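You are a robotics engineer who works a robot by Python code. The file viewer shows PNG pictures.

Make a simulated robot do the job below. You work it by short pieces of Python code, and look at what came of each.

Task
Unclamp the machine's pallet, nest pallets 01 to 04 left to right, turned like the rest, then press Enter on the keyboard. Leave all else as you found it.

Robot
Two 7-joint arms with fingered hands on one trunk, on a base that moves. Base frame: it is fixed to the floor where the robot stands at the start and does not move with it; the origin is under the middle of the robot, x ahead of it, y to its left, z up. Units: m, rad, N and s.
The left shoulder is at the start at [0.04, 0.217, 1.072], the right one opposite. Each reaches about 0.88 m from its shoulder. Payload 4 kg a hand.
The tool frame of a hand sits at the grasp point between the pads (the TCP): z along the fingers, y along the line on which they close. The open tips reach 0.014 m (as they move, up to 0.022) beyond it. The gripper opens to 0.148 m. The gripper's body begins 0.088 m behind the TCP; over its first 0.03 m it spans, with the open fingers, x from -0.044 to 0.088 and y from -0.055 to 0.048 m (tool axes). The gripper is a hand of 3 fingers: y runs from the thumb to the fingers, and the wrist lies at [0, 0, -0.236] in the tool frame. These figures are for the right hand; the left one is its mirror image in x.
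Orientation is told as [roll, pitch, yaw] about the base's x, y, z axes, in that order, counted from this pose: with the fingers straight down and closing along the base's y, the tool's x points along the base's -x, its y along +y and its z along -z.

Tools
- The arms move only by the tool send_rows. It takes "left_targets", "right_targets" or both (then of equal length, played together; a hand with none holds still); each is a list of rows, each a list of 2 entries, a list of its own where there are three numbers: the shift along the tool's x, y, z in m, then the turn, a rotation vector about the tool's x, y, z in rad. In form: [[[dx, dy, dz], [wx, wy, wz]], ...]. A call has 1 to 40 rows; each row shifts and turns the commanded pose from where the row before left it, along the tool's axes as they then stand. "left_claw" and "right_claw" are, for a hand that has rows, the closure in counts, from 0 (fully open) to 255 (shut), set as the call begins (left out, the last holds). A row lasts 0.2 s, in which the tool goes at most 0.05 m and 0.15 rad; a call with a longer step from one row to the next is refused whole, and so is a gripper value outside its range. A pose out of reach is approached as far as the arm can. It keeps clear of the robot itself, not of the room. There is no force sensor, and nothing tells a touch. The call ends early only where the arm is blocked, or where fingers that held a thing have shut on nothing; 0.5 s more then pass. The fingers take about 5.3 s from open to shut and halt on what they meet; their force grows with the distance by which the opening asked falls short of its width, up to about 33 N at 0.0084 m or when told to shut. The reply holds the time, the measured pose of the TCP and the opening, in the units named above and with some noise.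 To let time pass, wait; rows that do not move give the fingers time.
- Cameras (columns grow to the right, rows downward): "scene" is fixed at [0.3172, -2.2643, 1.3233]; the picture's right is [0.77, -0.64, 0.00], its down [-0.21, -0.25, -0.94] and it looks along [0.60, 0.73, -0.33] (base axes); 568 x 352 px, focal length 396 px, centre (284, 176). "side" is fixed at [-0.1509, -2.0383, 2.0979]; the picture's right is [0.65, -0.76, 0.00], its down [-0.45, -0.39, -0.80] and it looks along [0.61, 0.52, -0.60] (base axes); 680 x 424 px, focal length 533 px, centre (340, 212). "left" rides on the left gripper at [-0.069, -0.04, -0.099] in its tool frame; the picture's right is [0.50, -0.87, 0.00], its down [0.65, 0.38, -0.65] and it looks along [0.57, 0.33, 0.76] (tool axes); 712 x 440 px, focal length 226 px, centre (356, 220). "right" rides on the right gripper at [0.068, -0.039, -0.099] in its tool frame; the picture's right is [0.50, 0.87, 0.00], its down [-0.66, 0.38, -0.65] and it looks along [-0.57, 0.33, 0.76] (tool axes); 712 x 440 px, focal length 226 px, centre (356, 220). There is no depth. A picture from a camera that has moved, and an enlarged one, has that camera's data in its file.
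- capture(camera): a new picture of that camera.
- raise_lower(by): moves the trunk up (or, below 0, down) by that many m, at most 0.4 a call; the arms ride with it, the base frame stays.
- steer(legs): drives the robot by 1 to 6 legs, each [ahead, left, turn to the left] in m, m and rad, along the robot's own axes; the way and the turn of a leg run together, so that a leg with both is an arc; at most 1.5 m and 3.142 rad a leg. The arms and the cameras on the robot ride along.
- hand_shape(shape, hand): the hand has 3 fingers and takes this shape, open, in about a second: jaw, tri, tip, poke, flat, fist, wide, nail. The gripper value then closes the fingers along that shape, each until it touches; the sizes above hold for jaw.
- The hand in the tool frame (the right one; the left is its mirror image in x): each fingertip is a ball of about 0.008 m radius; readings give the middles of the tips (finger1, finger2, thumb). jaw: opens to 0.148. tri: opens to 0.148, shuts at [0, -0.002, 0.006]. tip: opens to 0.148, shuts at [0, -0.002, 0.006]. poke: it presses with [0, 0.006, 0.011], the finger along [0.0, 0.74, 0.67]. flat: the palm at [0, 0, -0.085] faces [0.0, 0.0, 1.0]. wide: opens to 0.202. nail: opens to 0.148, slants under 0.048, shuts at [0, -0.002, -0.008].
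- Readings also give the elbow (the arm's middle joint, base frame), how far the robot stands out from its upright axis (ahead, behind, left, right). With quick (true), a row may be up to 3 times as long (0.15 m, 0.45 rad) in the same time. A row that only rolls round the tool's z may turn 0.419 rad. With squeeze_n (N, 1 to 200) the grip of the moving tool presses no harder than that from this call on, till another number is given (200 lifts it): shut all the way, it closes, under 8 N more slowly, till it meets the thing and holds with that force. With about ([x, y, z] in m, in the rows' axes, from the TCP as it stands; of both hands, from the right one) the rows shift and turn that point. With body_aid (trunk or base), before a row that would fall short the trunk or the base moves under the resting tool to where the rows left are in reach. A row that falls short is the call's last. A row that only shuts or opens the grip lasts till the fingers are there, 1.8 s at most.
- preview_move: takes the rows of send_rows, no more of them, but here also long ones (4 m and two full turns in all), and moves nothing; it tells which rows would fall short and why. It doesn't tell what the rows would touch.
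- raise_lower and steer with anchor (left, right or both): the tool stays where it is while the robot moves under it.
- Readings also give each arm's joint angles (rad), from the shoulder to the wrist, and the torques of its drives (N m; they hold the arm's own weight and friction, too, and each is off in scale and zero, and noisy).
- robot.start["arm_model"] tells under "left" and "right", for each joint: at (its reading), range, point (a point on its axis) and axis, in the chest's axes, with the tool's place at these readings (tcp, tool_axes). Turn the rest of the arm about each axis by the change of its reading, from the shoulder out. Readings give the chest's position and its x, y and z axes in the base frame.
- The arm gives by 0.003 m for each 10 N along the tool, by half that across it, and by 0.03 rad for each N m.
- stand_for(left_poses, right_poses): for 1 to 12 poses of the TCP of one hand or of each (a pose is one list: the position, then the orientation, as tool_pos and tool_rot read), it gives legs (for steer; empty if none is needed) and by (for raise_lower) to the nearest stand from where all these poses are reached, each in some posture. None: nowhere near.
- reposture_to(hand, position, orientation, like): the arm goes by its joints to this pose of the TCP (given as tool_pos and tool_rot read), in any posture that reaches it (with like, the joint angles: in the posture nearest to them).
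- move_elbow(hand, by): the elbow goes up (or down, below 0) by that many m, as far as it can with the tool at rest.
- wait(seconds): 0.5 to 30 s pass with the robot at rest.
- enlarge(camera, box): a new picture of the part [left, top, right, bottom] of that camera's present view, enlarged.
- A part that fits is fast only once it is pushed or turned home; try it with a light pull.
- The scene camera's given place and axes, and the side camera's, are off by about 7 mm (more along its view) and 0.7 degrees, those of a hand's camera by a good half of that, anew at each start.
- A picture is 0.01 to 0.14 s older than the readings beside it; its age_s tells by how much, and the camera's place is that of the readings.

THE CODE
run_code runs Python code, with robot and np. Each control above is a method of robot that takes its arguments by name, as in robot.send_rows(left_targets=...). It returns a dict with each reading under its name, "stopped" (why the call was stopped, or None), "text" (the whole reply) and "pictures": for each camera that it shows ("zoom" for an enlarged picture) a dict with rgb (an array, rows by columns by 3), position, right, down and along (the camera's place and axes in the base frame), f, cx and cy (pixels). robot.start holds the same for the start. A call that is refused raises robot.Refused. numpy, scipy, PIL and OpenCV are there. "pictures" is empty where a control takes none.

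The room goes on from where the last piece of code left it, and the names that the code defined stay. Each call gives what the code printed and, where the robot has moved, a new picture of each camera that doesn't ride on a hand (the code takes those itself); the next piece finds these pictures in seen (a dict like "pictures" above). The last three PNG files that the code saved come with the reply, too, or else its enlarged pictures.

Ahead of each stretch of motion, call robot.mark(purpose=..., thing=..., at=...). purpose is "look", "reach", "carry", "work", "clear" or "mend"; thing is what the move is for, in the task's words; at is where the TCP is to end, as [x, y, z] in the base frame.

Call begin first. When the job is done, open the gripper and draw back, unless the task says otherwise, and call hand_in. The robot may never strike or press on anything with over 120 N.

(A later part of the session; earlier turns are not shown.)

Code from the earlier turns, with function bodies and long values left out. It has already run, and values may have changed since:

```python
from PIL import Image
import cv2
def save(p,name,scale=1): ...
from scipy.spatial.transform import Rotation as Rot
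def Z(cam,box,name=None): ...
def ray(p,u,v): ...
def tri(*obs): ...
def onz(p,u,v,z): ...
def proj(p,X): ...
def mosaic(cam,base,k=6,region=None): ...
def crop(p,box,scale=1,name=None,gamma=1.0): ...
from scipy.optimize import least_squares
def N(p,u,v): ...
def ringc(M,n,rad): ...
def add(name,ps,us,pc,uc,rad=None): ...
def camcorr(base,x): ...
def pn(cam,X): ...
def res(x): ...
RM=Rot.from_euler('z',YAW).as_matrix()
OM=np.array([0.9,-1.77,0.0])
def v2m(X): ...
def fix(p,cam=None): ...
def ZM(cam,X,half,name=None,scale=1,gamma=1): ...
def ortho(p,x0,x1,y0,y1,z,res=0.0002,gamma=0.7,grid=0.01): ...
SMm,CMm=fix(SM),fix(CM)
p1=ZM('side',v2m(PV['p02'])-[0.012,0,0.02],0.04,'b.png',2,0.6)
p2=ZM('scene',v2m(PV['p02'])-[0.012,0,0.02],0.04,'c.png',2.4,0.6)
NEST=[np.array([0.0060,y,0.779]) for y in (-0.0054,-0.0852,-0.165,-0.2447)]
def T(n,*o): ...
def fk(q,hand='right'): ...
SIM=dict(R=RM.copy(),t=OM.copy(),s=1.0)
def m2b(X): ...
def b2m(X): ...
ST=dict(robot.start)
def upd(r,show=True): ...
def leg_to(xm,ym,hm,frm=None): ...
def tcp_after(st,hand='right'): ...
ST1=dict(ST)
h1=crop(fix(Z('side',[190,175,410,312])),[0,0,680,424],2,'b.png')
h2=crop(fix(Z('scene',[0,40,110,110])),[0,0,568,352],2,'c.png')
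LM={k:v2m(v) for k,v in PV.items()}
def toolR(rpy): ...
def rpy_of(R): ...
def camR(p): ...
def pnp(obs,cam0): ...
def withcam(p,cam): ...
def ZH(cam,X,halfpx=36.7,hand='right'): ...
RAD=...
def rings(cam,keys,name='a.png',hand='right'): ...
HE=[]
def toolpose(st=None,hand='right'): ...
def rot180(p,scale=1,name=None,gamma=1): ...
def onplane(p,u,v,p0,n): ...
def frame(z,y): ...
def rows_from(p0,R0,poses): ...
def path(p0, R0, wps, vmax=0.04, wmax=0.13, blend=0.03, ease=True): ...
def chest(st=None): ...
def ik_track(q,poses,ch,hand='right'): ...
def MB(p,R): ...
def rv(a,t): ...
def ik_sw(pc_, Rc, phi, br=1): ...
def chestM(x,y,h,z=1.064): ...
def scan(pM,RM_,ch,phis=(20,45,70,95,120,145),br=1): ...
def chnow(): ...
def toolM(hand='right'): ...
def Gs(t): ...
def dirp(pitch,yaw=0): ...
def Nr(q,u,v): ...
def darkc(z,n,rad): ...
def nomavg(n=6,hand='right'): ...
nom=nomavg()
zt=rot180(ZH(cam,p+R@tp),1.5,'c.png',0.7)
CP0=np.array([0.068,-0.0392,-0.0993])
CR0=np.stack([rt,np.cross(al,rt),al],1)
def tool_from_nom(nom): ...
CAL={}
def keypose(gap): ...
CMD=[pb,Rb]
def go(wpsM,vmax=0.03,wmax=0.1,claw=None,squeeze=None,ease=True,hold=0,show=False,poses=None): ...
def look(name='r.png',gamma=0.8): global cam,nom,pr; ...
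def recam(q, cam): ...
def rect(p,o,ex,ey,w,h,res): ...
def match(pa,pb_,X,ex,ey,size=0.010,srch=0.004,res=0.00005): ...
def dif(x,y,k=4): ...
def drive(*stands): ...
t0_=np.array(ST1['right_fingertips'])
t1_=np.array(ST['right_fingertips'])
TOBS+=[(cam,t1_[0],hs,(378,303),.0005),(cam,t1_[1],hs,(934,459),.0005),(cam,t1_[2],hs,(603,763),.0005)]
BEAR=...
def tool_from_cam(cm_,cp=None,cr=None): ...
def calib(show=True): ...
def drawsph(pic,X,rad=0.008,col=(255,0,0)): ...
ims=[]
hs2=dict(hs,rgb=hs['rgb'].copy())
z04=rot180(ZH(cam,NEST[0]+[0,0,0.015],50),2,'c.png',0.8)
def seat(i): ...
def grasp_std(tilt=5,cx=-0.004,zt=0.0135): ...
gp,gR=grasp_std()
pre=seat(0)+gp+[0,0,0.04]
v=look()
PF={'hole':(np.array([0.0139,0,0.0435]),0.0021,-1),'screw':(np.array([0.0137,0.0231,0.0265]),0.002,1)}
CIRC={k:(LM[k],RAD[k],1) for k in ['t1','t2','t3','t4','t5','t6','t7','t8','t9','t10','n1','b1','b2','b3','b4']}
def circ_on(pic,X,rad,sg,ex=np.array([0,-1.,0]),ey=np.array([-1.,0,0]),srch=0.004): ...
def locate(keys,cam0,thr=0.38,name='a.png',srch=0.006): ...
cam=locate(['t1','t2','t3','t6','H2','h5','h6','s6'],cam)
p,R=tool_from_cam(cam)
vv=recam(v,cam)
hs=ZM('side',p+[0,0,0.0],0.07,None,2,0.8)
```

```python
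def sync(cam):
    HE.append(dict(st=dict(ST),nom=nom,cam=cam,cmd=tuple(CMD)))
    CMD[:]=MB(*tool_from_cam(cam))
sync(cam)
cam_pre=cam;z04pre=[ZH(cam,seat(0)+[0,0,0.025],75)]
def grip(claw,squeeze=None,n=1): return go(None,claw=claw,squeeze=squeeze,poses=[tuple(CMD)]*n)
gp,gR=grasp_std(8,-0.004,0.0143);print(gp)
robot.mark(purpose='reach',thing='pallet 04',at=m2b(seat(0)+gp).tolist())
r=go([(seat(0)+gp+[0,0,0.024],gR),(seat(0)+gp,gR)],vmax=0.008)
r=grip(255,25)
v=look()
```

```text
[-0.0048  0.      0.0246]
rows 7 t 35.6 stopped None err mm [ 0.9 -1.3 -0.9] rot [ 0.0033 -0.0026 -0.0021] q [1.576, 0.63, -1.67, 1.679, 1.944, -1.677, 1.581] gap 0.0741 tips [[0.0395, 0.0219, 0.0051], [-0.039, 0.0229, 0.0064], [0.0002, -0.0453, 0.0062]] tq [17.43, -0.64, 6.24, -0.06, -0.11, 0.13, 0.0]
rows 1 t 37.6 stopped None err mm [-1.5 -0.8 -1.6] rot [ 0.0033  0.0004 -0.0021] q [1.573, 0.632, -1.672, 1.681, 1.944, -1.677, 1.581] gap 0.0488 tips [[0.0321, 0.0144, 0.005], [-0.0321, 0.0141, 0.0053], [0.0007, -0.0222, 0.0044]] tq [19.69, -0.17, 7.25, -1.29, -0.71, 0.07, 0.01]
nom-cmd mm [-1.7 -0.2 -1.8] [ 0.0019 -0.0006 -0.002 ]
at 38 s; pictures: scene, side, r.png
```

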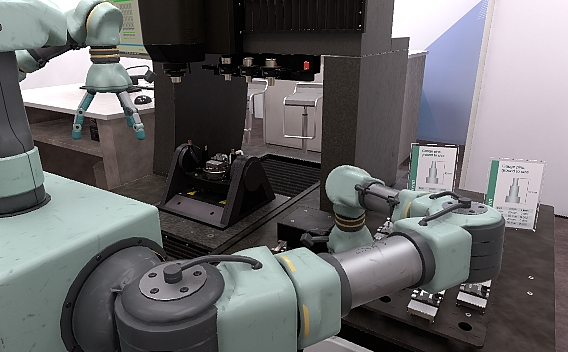

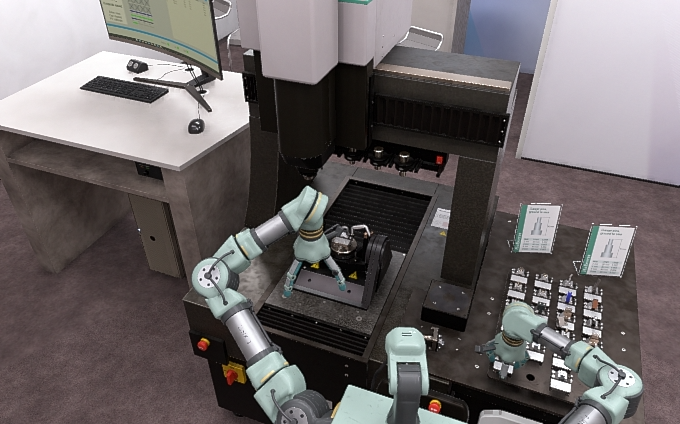

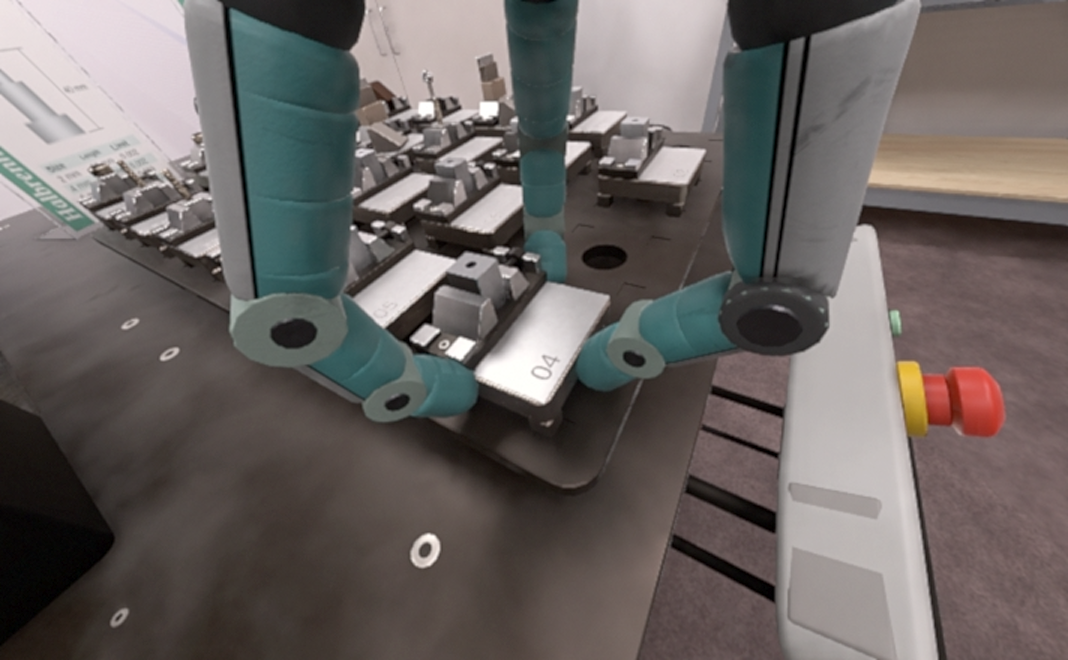

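```python
MP=dict(zt=20.9,hw=26.3,xv=1.0,zb=43.5,bx0=6.9,bx1=21.0,by=6.0,zj=36.3,jy=10.9,jx0=4.0,jx1=24.0,zs=28.6,zr=32.6,zv=25.7)
def edges(m=MP):
    E=[]
    def L(a_,b_,tag): E.append((np.array(a_,float)/1000,np.array(b_,float)/1000,tag))
    zt,hw=m['zt'],m['hw']
    L((-hw,-22,zt),(-hw,22,zt),'top_f');L((-22,hw,zt),(-1,hw,zt),'top_l');L((-22,-hw,zt),(-1,-hw,zt),'top_r');L((m['xv'],-25,zt),(m['xv'],25,zt),'junc')
    zb=m['zb'];x0,x1,by=m['bx0'],m['bx1'],m['by']
    L((x0,-by,zb),(x0,by,zb),'b_f');L((x1,-by,zb),(x1,by,zb),'b_b');L((x0,by,zb),(x1,by,zb),'b_l');L((x0,-by,zb),(x1,-by,zb),'b_r')
    L((m['jx0'],m['jy'],m['zj']),(m['jx1'],m['jy'],m['zj']),'j_l')
    for xa,xb in ((3,10),(18,25)):
        L((xa,26.8,m['zs']),(xb,26.8,m['zs']),'sl_o');L((xa,19,m['zs']),(xb,19,m['zs']),'sl_i');L((xa,19,m['zs']),(xa,26.8,m['zs']),'sl_f%d'%xa);L((xb,19,m['zs']),(xb,26.8,m['zs']),'sl_b%d'%xa)
    for xa,xb in ((3.5,10),(18,24.3)):
        L((xa,-26.8,m['zr']),(xb,-26.8,m['zr']),'sr_o');L((xa,-23,m['zr']),(xb,-23,m['zr']),'sr_i');L((xa,-23,m['zr']),(xa,-26.8,m['zr']),'sr_f%d'%xa);L((xb,-23,m['zr']),(xb,-26.8,m['zr']),'sr_b%d'%xa)
    return E
def wire(pic,pose,name=None,col=(255,0,0),feet=True):
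    im=np.ascontiguousarray(pic['rgb'].copy())
    def ln(P_,closed=False,c_=col): cv2.polylines(im,[((proj(pic,pose[0]+np.array(P_)@pose[1].T)-.5)*16).astype(np.int32)],closed,c_,1,cv2.LINE_AA,4)
    for a_,b_,_ in edges(): ln([a_,b_])
    t=np.linspace(0,2*np.pi,24)
    for X,rad,_ in PF.values(): ln(X+0.002*np.stack([np.cos(t),np.sin(t),0*t],1))
    if feet:
        for sx in (-1,1):
            for sy in (-1,1): ln([[sx*.0225+dx,sy*.0225+dy,0] for dx,dy in ((.004,.004),(.004,-.004),(-.004,-.004),(-.004,.004))],True,(0,255,0))
    q=dict(pic,rgb=im)
    if name: save(q,name)
    return q
I3=np.eye(3)
wire(rot180(z04pre[0],2,None,0.7),(seat(0),I3),'b.png')
cam=locate(['t1','t2','t3','t6','H2','h6','s6'],cam)
zg=rot180(ZH(cam,seat(0)+[0,0,0.022],70),2,None,0.7);wire(zg,(seat(0),I3),'c.png')
```

```text
{'t1': [0.7, -0.2], 't2': [0.3, -0.3], 't3': [0.4, -0.0], 't6': [-0.2, 0.5], 'H2': [-4.2, 2.2], 'h6': [0.8, -1.0], 's6': [-0.7, -0.4]}
tool true-cmd mm [-2.23 -0.08 -1.84] [ 0.0031 -0.0004 -0.0019]
at 38 s; pictures: b.png, a.png, c.png
```

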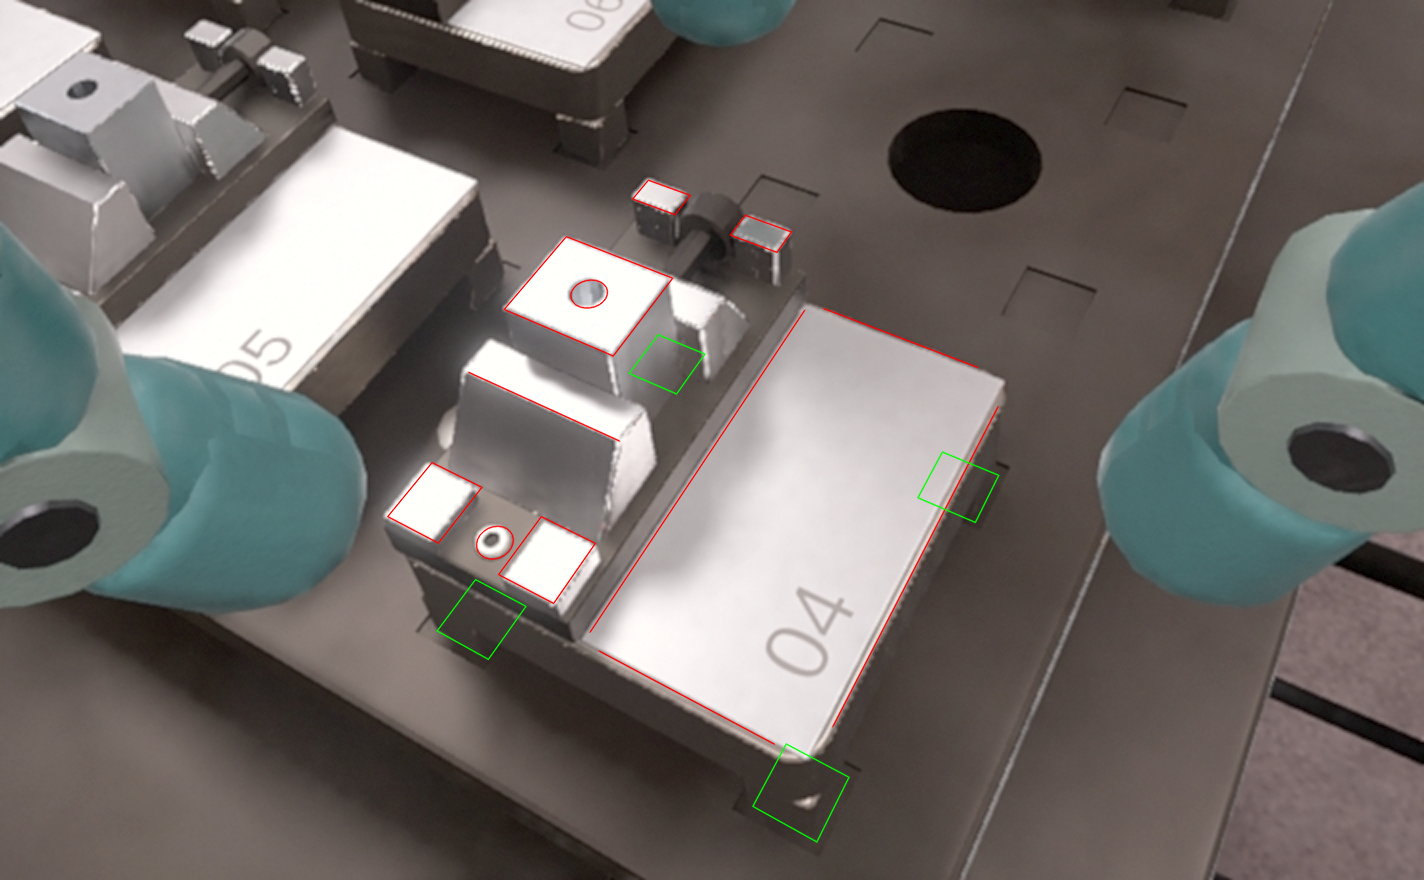

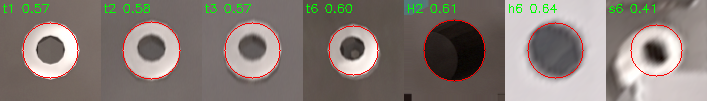

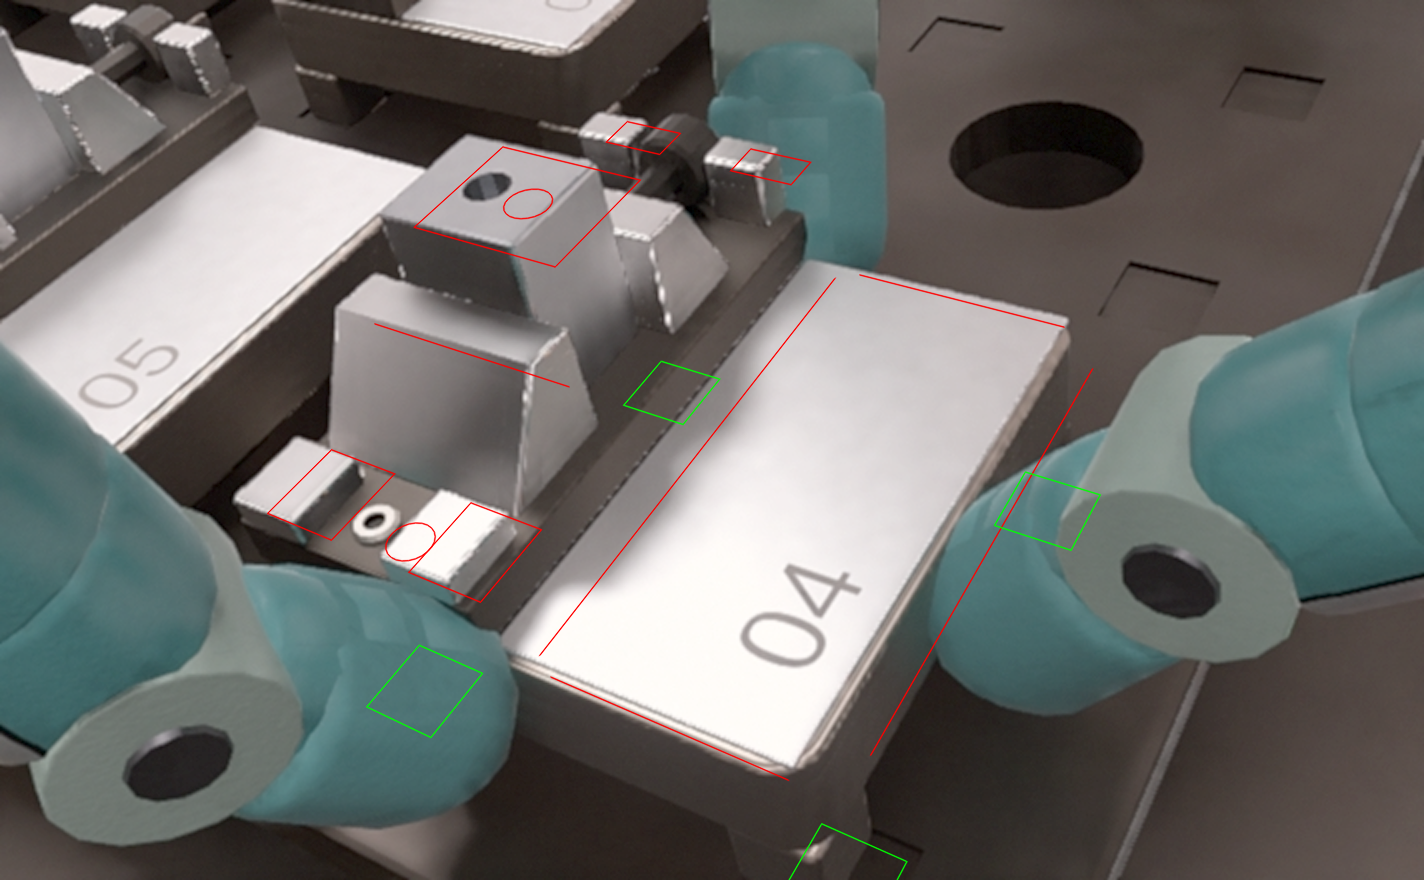

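```python
from scipy.ndimage import map_coordinates
MP.update(xv=1.25,zt=20.8)
KP={'hole':PF['hole'][0],'screw':PF['screw'][0],'bFL':np.array([6.9,6,43.5])/1e3,'bBL':np.array([21,6,43.5])/1e3,'bBR':np.array([21,-6,43.5])/1e3,'bFR':np.array([6.9,-6,43.5])/1e3,
 'jL':np.array([1.25,26.5,20.8])/1e3,'jR':np.array([1.25,-26.5,20.8])/1e3,'cL':np.array([-25.7,25.7,20.8])/1e3,'cR':np.array([-25.9,-25.9,20.8])/1e3}
def pose_pts(items,pose0):
    def mk(x): return pose0[0]+x[:3],Rot.from_rotvec(x[3:]).as_matrix()@pose0[1]
    def f_(x):
        p,R=mk(x);return np.concatenate([proj(pic,p+R@KP[k])[0]-uv for pic,d_ in items for k,uv in d_.items()])
    s=least_squares(f_,np.zeros(6),loss='soft_l1',f_scale=2,x_scale=0.01);print('pts res',s.fun.round(0));return mk(s.x)
def esamples(skip=()):
    X=[];D=[];G=[]
    for a_,b_,tag in edges():
        if any(tag.startswith(s) for s in skip): continue
        L_=np.linalg.norm(b_-a_);n=max(3,int(L_/0.001))
        for s in np.linspace(0.15,0.85,n) if L_<0.02 else np.linspace(0.03,0.97,n): X.append(a_+s*(b_-a_));D.append((b_-a_)/L_);G.append(tag)
    for k,(c_,rad,_) in PF.items():
        if k in skip: continue
        for t in np.linspace(0,2*np.pi,20,endpoint=False): X.append(c_+0.00195*np.array([np.cos(t),np.sin(t),0]));D.append([-np.sin(t),np.cos(t),0]);G.append(k)
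    return np.array(X),np.array(D),G
def pose_edges(pics,pose0,rs=(0.0008,0.0005,0.0004),skip=(),show=True):
    X,D,G=esamples(skip);pose=pose0
    for sr in rs:
        dat=[]
        for pic in pics:
            W=pose[0]+X@pose[1].T;uv=proj(pic,W);t=proj(pic,W+1e-4*D@pose[1].T)-uv;t/=np.linalg.norm(t,axis=1)[:,None];n=np.stack([-t[:,1],t[:,0]],1)
            ppm=pic['f']/((pose[0]+pose[1]@[0,0,.025]-pic['position'])@pic['along'])
            g=cv2.GaussianBlur(pic['rgb'].astype(np.float32).mean(2),(0,0),max(1,ppm*0.00012))
            ss=np.linspace(-1,1,41)*sr*ppm;Q=uv[:,None]+ss[None,:,None]*n[:,None]-.5
            prof=map_coordinates(g,[Q[...,1],Q[...,0]],order=3,mode='nearest');gr=np.abs(np.gradient(prof,ss/ppm*1000,axis=1))
            k=gr.argmax(1);ok=(k>1)&(k<39)&(gr.max(1)>25)
            col=pic['rgb'][np.clip(uv[:,1].astype(int),0,g.shape[0]-1),np.clip(uv[:,0].astype(int),0,g.shape[1]-1)].astype(int);ok&=(col[:,1]-col[:,0]<12)
            dat.append((pic,ok,uv+ss[k][:,None]*n,n,ppm))
        p0_=pose
        def mk(x): return p0_[0]+x[:3],Rot.from_rotvec(x[3:]).as_matrix()@p0_[1]
        def f_(x):
            p,R=mk(x);return np.concatenate([(((proj(pic,p+X@R.T)-tg)*n).sum(1)/ppm*1000)[ok] for pic,ok,tg,n,ppm in dat])
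        s=least_squares(f_,np.zeros(6),loss='cauchy',f_scale=0.15,x_scale=0.01);pose=mk(s.x)
    if show: print('edge n',[int(d_[1].sum()) for d_ in dat],'med mm',np.median(np.abs(s.fun)).round(3))
    return pose
def rel(pose,ref,tag=''): print(tag,'mm',((pose[0]-ref)*1000).round(2),'deg',np.degrees(Rot.from_matrix(pose[1]).as_rotvec()).round(2))
zpre=rot180(z04pre[0],2,None,0.7)
rel(pose_edges([zpre],(seat(0),I3)),seat(0),'pre');rel(pose_edges([z04],(seat(0),I3)),seat(0),'far');rel(pose_edges([p1,p2],(seat(2),I3)),seat(2),'02 fixed')
ps0=pose_pts([(zg,dict(hole=(487,187),screw=(375,521),bBL=(383,215),bBR=(468,135),bFL=(512,246),jR=(812,262),jL=(501,641),cL=(797,766)))],(seat(0),I3));rel(ps0,seat(0))
ps1=pose_edges([zg],ps0);rel(ps1,seat(0));wire(zg,ps1,'b.png')
hs=ZM('side',seat(0)+[0,0,0.01],0.045,None,2,0.7);wire(hs,ps1,'c.png')
rel(pose_edges([zg,hs],ps1),seat(0),'both')
```

```text
edge n [303] med mm 0.062
pre mm [-0.23  0.88  1.03] deg [ 0.35 -0.05 -0.1 ]
edge n [312] med mm 0.045
far mm [-1.18  0.44  2.47] deg [ 0.04 -0.31 -0.1 ]
edge n [234, 289] med mm 0.131
02 fixed mm [-0.39  0.1  -0.08] deg [-0.13  0.12 -0.37]
pts res [  4.   1.   1.   2.  -5.  -2.   1.   1.   2.  -0.  -0.  -2. -12.   7.  -1.  -3.]
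 mm [2.28 0.59 1.06] deg [ 0.95  1.97 -0.01]
edge n [305] med mm 0.058
 mm [2.49 0.63 1.29] deg [ 0.25  1.06 -0.03]
edge n [307, 95] med mm 0.074
both mm [2.55 0.47 1.19] deg [ 0.15  1.03 -0.1 ]
at 38 s; pictures: b.png, c.png
```

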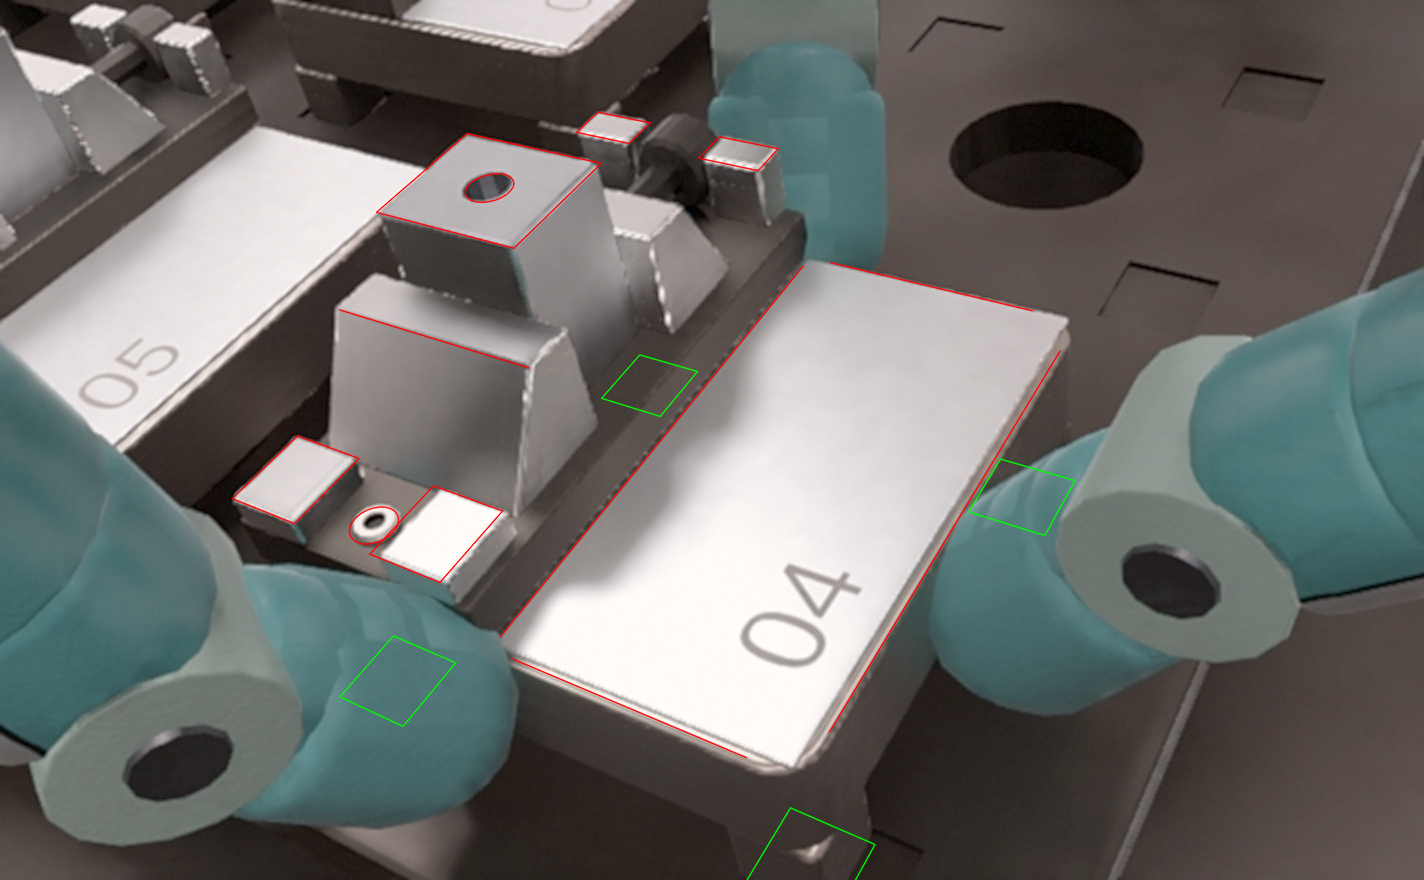

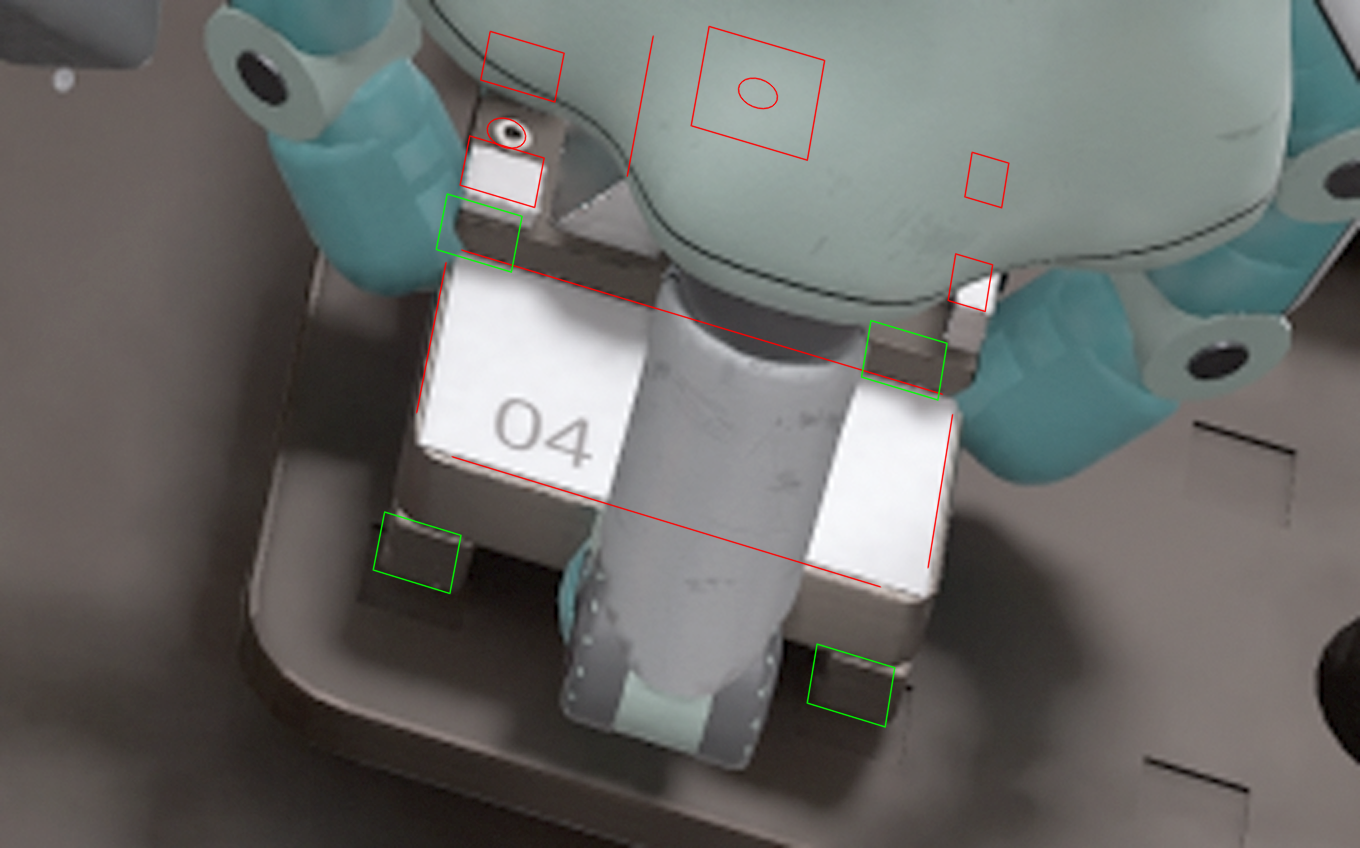

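```python
edges0=edges;EOFF={}
def edges(m=MP):
    E=[]
    for a_,b_,tag in edges0(m):
        d_=(b_-a_)/np.linalg.norm(b_-a_);o=EOFF.get(tag,0)*np.array([-d_[1],d_[0],0]);E.append((a_+o,b_+o,tag))
    return E
def edge_offsets(pic,pose):
    X,D,G=esamples(('hole','screw'));Nn=np.stack([-D[:,1],D[:,0],0*D[:,0]],1);ss=np.linspace(-.0009,.0009,61)
    ppm=pic['f']/((pose[0]-pic['position'])@pic['along']);g=cv2.GaussianBlur(pic['rgb'].astype(np.float32).mean(2),(0,0),max(1,ppm*0.00012))
    W=(X[:,None]+ss[None,:,None]*Nn[:,None])@pose[1].T+pose[0];Q=proj(pic,W.reshape(-1,3)).reshape(len(X),-1,2)-.5
    gr=np.abs(np.gradient(map_coordinates(g,[Q[...,1],Q[...,0]],order=3),axis=1));G=np.array(G)
    return {t:ss[gr[G==t].mean(0).argmax()] for t in set(G)}
o1,o2=edge_offsets(zpre,(seat(0)+[0.0002,0.0002,0],I3)),edge_offsets(z04,(seat(0)+[0.0002,0.0002,0],I3))
print({str(k):(round(o1[k]*1e3,2),round(o2[k]*1e3,2)) for k in o1})
EOFF.update({k:(o1[k]+o2[k])/2 for k in o1})
rel(pose_edges([zpre],(seat(0),I3)),seat(0),'pre');rel(pose_edges([z04],(seat(0),I3)),seat(0),'far')
ps1=pose_edges([zg],ps1);rel(ps1,seat(0),'held')
sync(cam)
def inhand(pose,cam): p,R=tool_from_cam(cam);return R.T@(pose[0]-p),R.T@pose[1]
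HOLD=inhand(ps1,cam);print(HOLD[0])
def toolfor(P_,R_=I3): R=R_@HOLD[1].T;return np.array(P_)-R@HOLD[0],R
def held(name='b.png',rs=(0.002,0.0012,0.0008,0.0005,0.0004),skip=(),half=70):
    global HOLD,zg
    p,R=tool_from_cam(cam);g=(p+R@HOLD[0],R@HOLD[1])
    zg=rot180(ZH(cam,g[0]+g[1]@[0,0,0.022],half),2,None,0.7);ps=pose_edges([zg],g,rs,skip);wire(zg,ps,name)
    H=inhand(ps,cam);print('in-hand change mm',((H[0]+H[1]@[0,0,.02]-HOLD[0]-HOLD[1]@[0,0,.02])*1000).round(2),'deg',np.degrees(Rot.from_matrix(H[1]@HOLD[1].T).as_rotvec()).round(2));HOLD=H
    return ps
robot.mark(purpose='carry',thing='pallet 04',at=m2b(toolfor(seat(3))[0]).tolist())
r=go([toolfor(seat(0)+[0,0,0.004]),toolfor(seat(0)+[-0.001,0,0.015])],vmax=0.004)
v=look();cam=locate(['t1','t2','t3','t6','H2','h6','s6'],cam);ps=held();rel(ps,seat(0))
```

```text
{'sr_b18': (np.float64(0.12), np.float64(0.09)), 'j_l': (np.float64(-0.09), np.float64(-0.18)), 'sl_f3': (np.float64(0.36), np.float64(0.48)), 'sr_i': (np.float64(-0.09), np.float64(-0.51)), 'sl_i': (np.float64(0.09), np.float64(-0.12)), 'b_l': (np.float64(-0.45), np.float64(-0.27)), 'sl_b18': (np.float64(-0.33), np.float64(-0.3)), 'top_f': (np.float64(0.21), np.float64(0.51)), 'b_b': (np.float64(0.0), np.float64(0.0)), 'sr_f18': (np.float64(0.21), np.float64(0.27)), 'b_f': (np.float64(-0.12), np.float64(-0.09)), 'sl_f18': (np.float64(-0.51), np.float64(-0.45)), 'sr_f3': (np.float64(-0.21), np.float64(-0.03)), 'top_r': (np.float64(-0.03), np.float64(-0.48)), 'sr_o': (np.float64(-0.51), np.float64(-0.54)), 'sr_b3': (np.float64(-0.3), np.float64(-0.51)), 'junc': (np.float64(0.06), np.float64(0.09)), 'sl_o': (np.float64(0.03), np.float64(-0.24)), 'top_l': (np.float64(0.78), np.float64(-0.75)), 'b_r': (np.float64(-0.33), np.float64(-0.3)), 'sl_b3': (np.float64(0.81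), np.float64(0.81))}
edge n [317] med mm 0.064
pre mm [ 0.28  0.34 -0.04] deg [ 0.17 -0.04 -0.03]
edge n [316] med mm 0.04
far mm [-0.08 -0.03  0.52] deg [-0.56 -0.12 -0.32]
edge n [318] med mm 0.065
held mm [2.93 0.21 0.69] deg [ 0.1   1.22 -0.13]
[0.0002 0.0068 0.0233]
rows 6 t 39.4 stopped None err mm [ 3.  -1.5  0.5] rot [-0.0021 -0.0029 -0.0026] q [1.604, 0.646, -1.672, 1.723, 1.95, -1.688, 1.609] gap 0.0478 tips [[0.0322, 0.0156, 0.0053], [-0.0314, 0.0165, 0.0056], [0.0002, -0.0222, 0.0037]] tq [18.92, 0.56, 7.13, -0.34, -0.2, 0.06, -0.02]
nom-cmd mm [ 3.4 -0.6  1.3] [ 0.0005 -0.0002 -0.0006]
{'t1': [0.4, -0.2], 't2': [0.2, -0.2], 't3': [0.4, -0.0], 't6': [-0.2, 0.5], 'H2': [-3.9, 1.4], 'h6': [0.5, -1.2], 's6': [-0.2, -0.3]}
tool true-cmd mm [ 2.32 -0.54  0.78] [-0.0002 -0.0008 -0.0009]
edge n [310] med mm 0.084
in-hand change mm [0.25 1.91 0.37] deg [ 1.57  0.16 -0.24]
 mm [ 2.73 -0.26 15.74] deg [0.1  1.53 0.22]
at 39 s; pictures: scene, side, r.png, a.png, b.png
```

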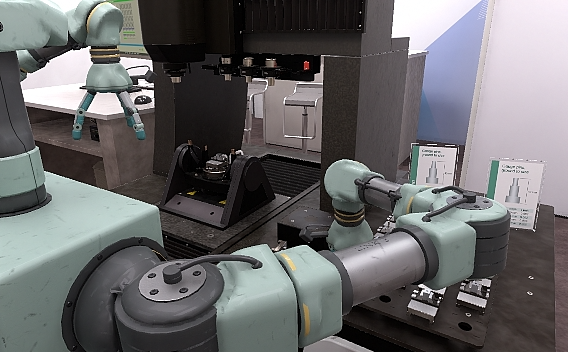

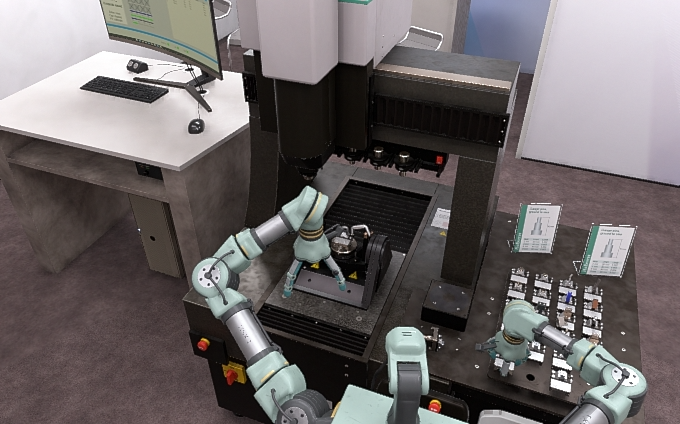

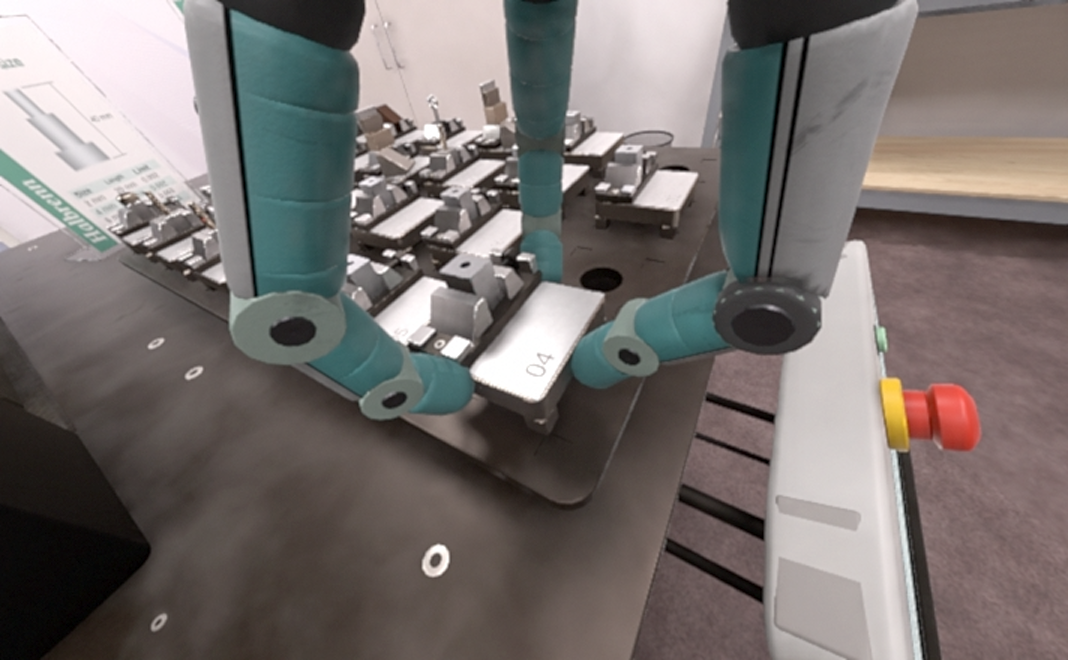

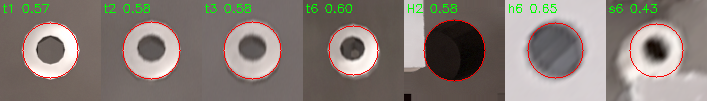

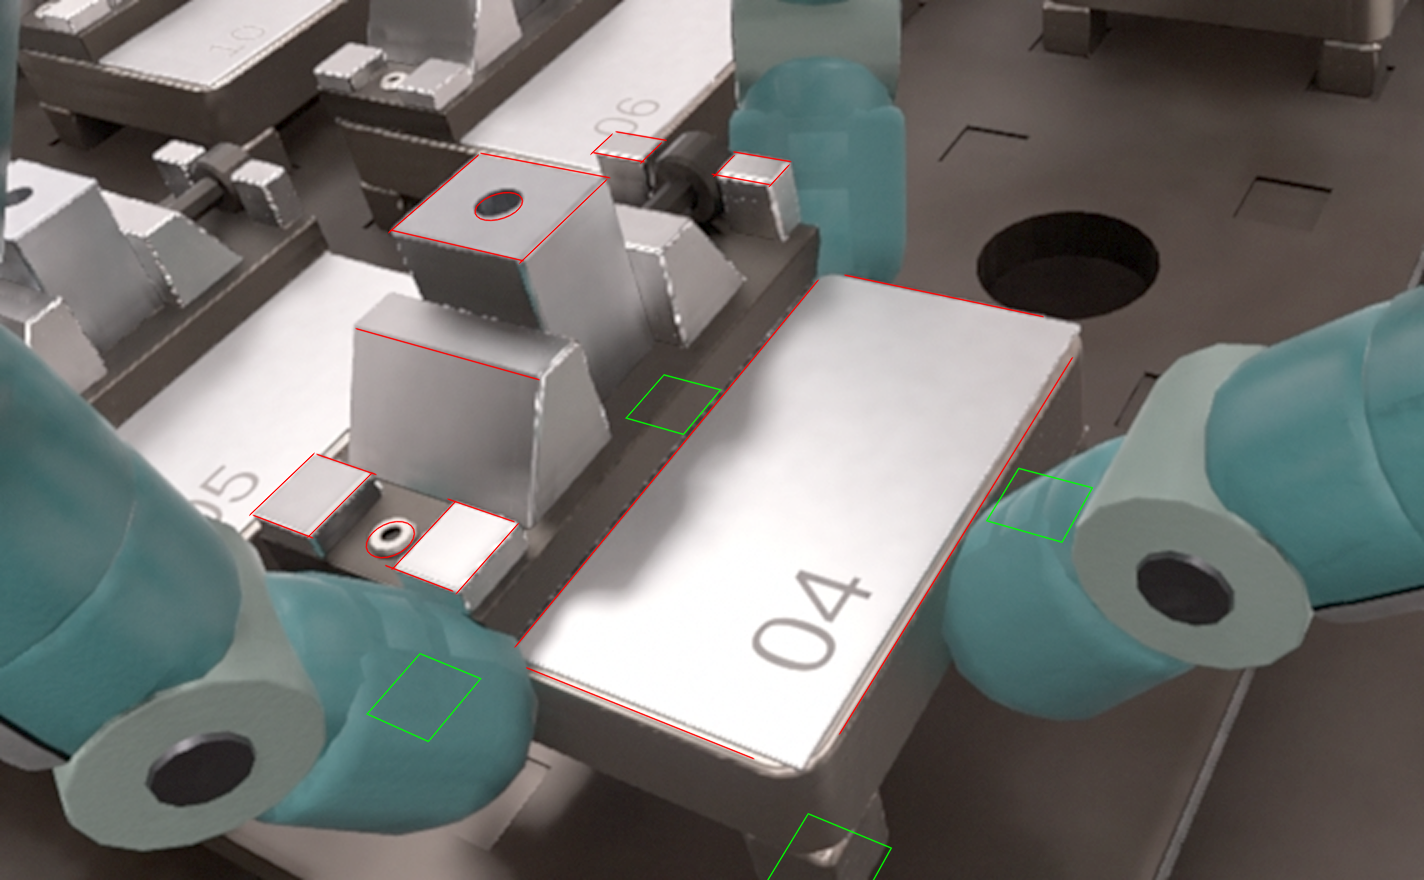

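```python
r=upd(robot.wait(seconds=1.0),False);print(ST['right_fingertips'],ST['right_joint torques'])
v=look(None);cam=locate(['t1','t2','t3','t6','H2','h6','s6'],cam,name=None);ps=held();rel(ps,seat(0))
```

```text
[[0.0322, 0.0156, 0.0053], [-0.0323, 0.0162, 0.0049], [-0.0002, -0.0218, 0.0042]] [19.52, -0.24, 7.31, -0.03, -0.14, 0.01, -0.06]
nom-cmd mm [ 3.3 -0.8  0.9] [ 0.0007  0.0003 -0.0008]
{'t1': [0.5, -0.2], 't2': [0.2, -0.2], 't3': [0.4, 0.0], 't6': [-0.2, 0.5], 'H2': [-3.9, 1.7], 'h6': [0.7, -1.1], 's6': [-0.4, -0.3]}
tool true-cmd mm [ 2.17 -0.78  0.46] [ 0.0001 -0.0003 -0.0011]
edge n [299] med mm 0.085
in-hand change mm [-0.09  0.24  0.05] deg [-0.12  0.    0.22]
 mm [ 2.86 -0.58 15.41] deg [ 0.16  1.43 -0.01]
at 40 s; pictures: scene, side, b.png
```

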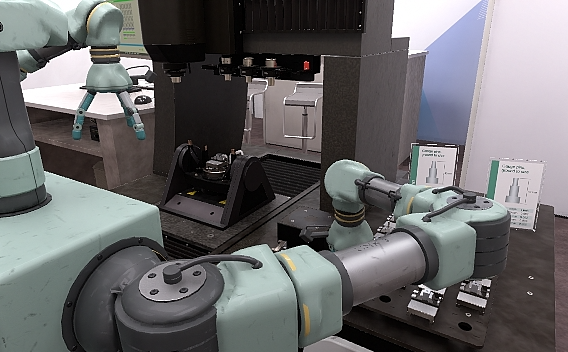

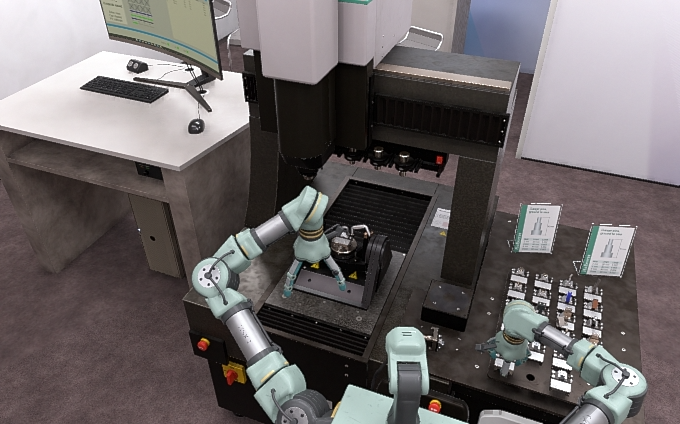

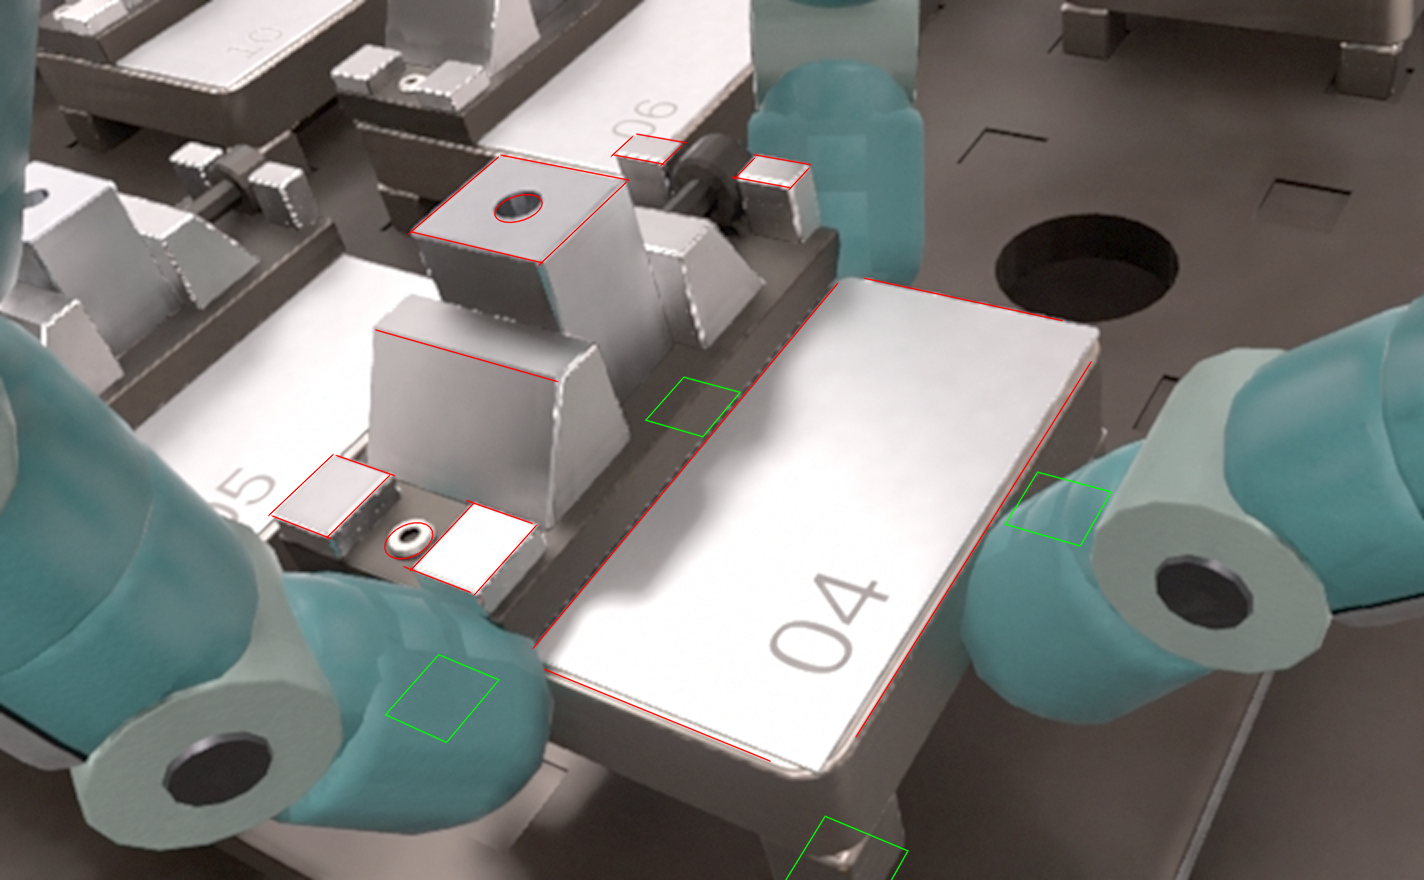

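```python
HE.pop();sync(cam)
robot.mark(purpose='carry',thing='pallet 04',at=m2b(toolfor(seat(3))[0]).tolist())
r=go([toolfor(seat(0)+[-0.001,0,0.025])+(0.008,),toolfor(seat(0)+[-0.001,0,0.042])+(0.012,),toolfor(seat(0)+[-0.008,-0.02,0.075])+(0.02,),toolfor(seat(1)+[-0.01,0,0.092]),toolfor(seat(3)+[-0.005,0.025,0.092]),toolfor(seat(3)+[0,0,0.065])+(0.018,),toolfor(seat(3)+[0,0,0.038])+(0.012,)],vmax=0.025)
v=look()
```

```text
rows 19 t 44.8 stopped None err mm [-0.  -1.6  1. ] rot [ 0.0006 -0.0047  0.0004] q [1.567, 1.084, -1.545, 1.578, 1.995, -1.709, 1.025] gap 0.0468 tips [[0.0327, 0.017, 0.0049], [-0.0315, 0.0175, 0.0049], [-0.0002, -0.0218, 0.0042]] tq [15.9, 0.6, 7.71, 0.0, -0.09, 0.26, -0.03]
nom-cmd mm [-1.4  0.6  2.3] [ 0.0002 -0.0037 -0.0008]
at 45 s; pictures: scene, side, r.png
```

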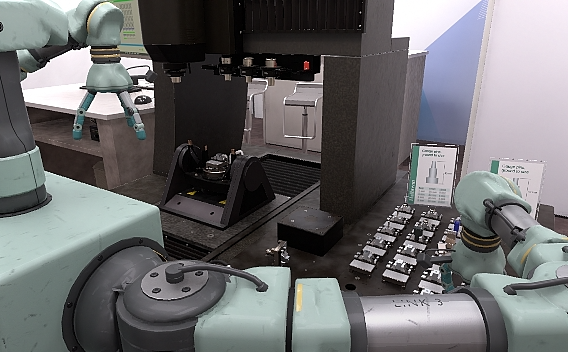

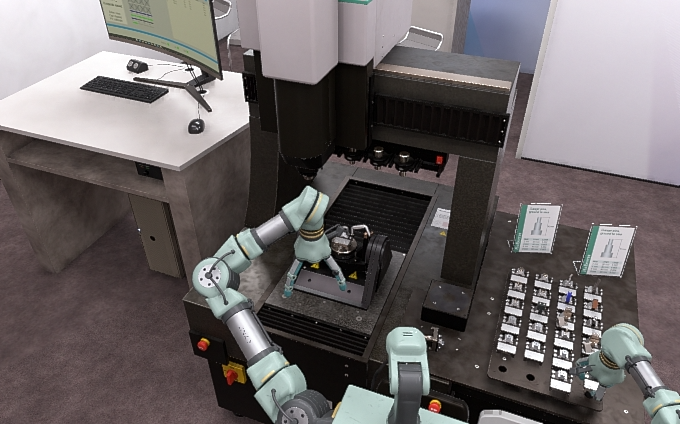

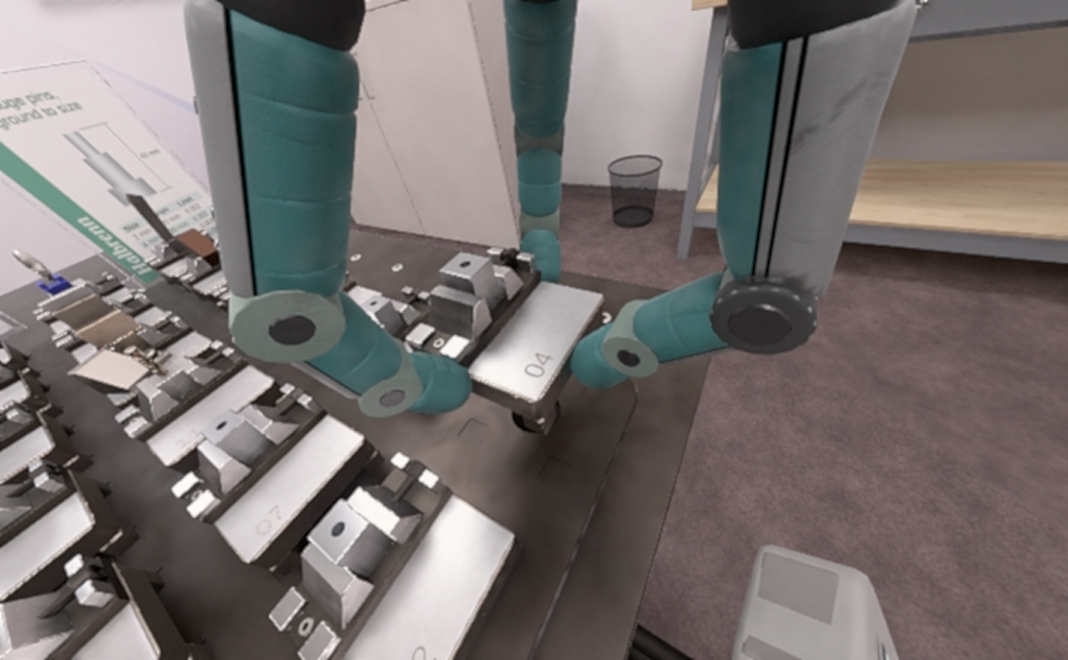

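```python
def addpal(tag,P_,pics=None):
    A1,A2=(SMm,CMm) if pics is None else pics
    for fk_,(off_,rad,sg) in PF.items():
        X=P_+off_;A_=circ_on(A1,X,rad,sg,srch=0.002);B_=circ_on(A2,X,rad,sg,srch=0.002)
        Y,e_=tri((A1,*proj(A1,A_[0])[0]),(A2,*proj(A2,B_[0])[0]));print(tag,fk_,((Y-X)*1000).round(2),(e_*1000).round(2),round(A_[1],2),round(B_[1],2))
        CIRC[fk_[0]+tag]=(Y,rad,sg)
addpal('2old',seat(2));addpal('9',seat(0)+[0.1596,0,0]);addpal('10',seat(1)+[0.1596,0,0])
cam=locate(['t4','t5','h7','s7','h2old','s2old','h8'],cam);ps=held();rel(ps,seat(3))
hs=ZM('side',seat(3)+[0,0,0.02],0.055,None,1,0.7);hc=ZM('scene',seat(3)+[0,0,0.02],0.055,None,424/352,0.7)
Image.fromarray(np.hstack([wire(hs,ps)['rgb'],wire(hc,ps)['rgb']])).save('c.png')
```

```text
2old hole [-0.    0.1  -0.03] [0.04 0.04] 0.64 0.61
2old screw [ 0.41 -0.11 -0.27] [0.03 0.03] 0.59 0.42
9 hole [ 0.5  -0.2  -0.25] [0.02 0.02] 0.64 0.57
9 screw [ 0.54 -0.39 -0.13] [0.05 0.05] 0.58 0.41
10 hole [ 0.55 -0.07 -0.06] [0.03 0.03] 0.65 0.6
10 screw [ 0.43 -0.24  0.11] [0.01 0.01] 0.57 0.38
{'t4': [-0.4, -0.1], 't5': [-0.5, 0.3], 'h7': [-0.4, -0.6], 's7': [1.8, -0.9], 'h2old': [-0.6, -0.4], 's2old': [0.3, 2.6], 'h8': [0.0, 0.5]}
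tool true-cmd mm [-0.12  0.    1.12] [ 0.0015 -0.0073 -0.0003]
edge n [325] med mm 0.076
in-hand change mm [-0.05  0.3   0.26] deg [-1.09 -0.15  0.04]
 mm [ 0.76 -0.07 39.03] deg [-0.05 -1.5  -0.09]
at 45 s; pictures: a.png, b.png, c.png
```

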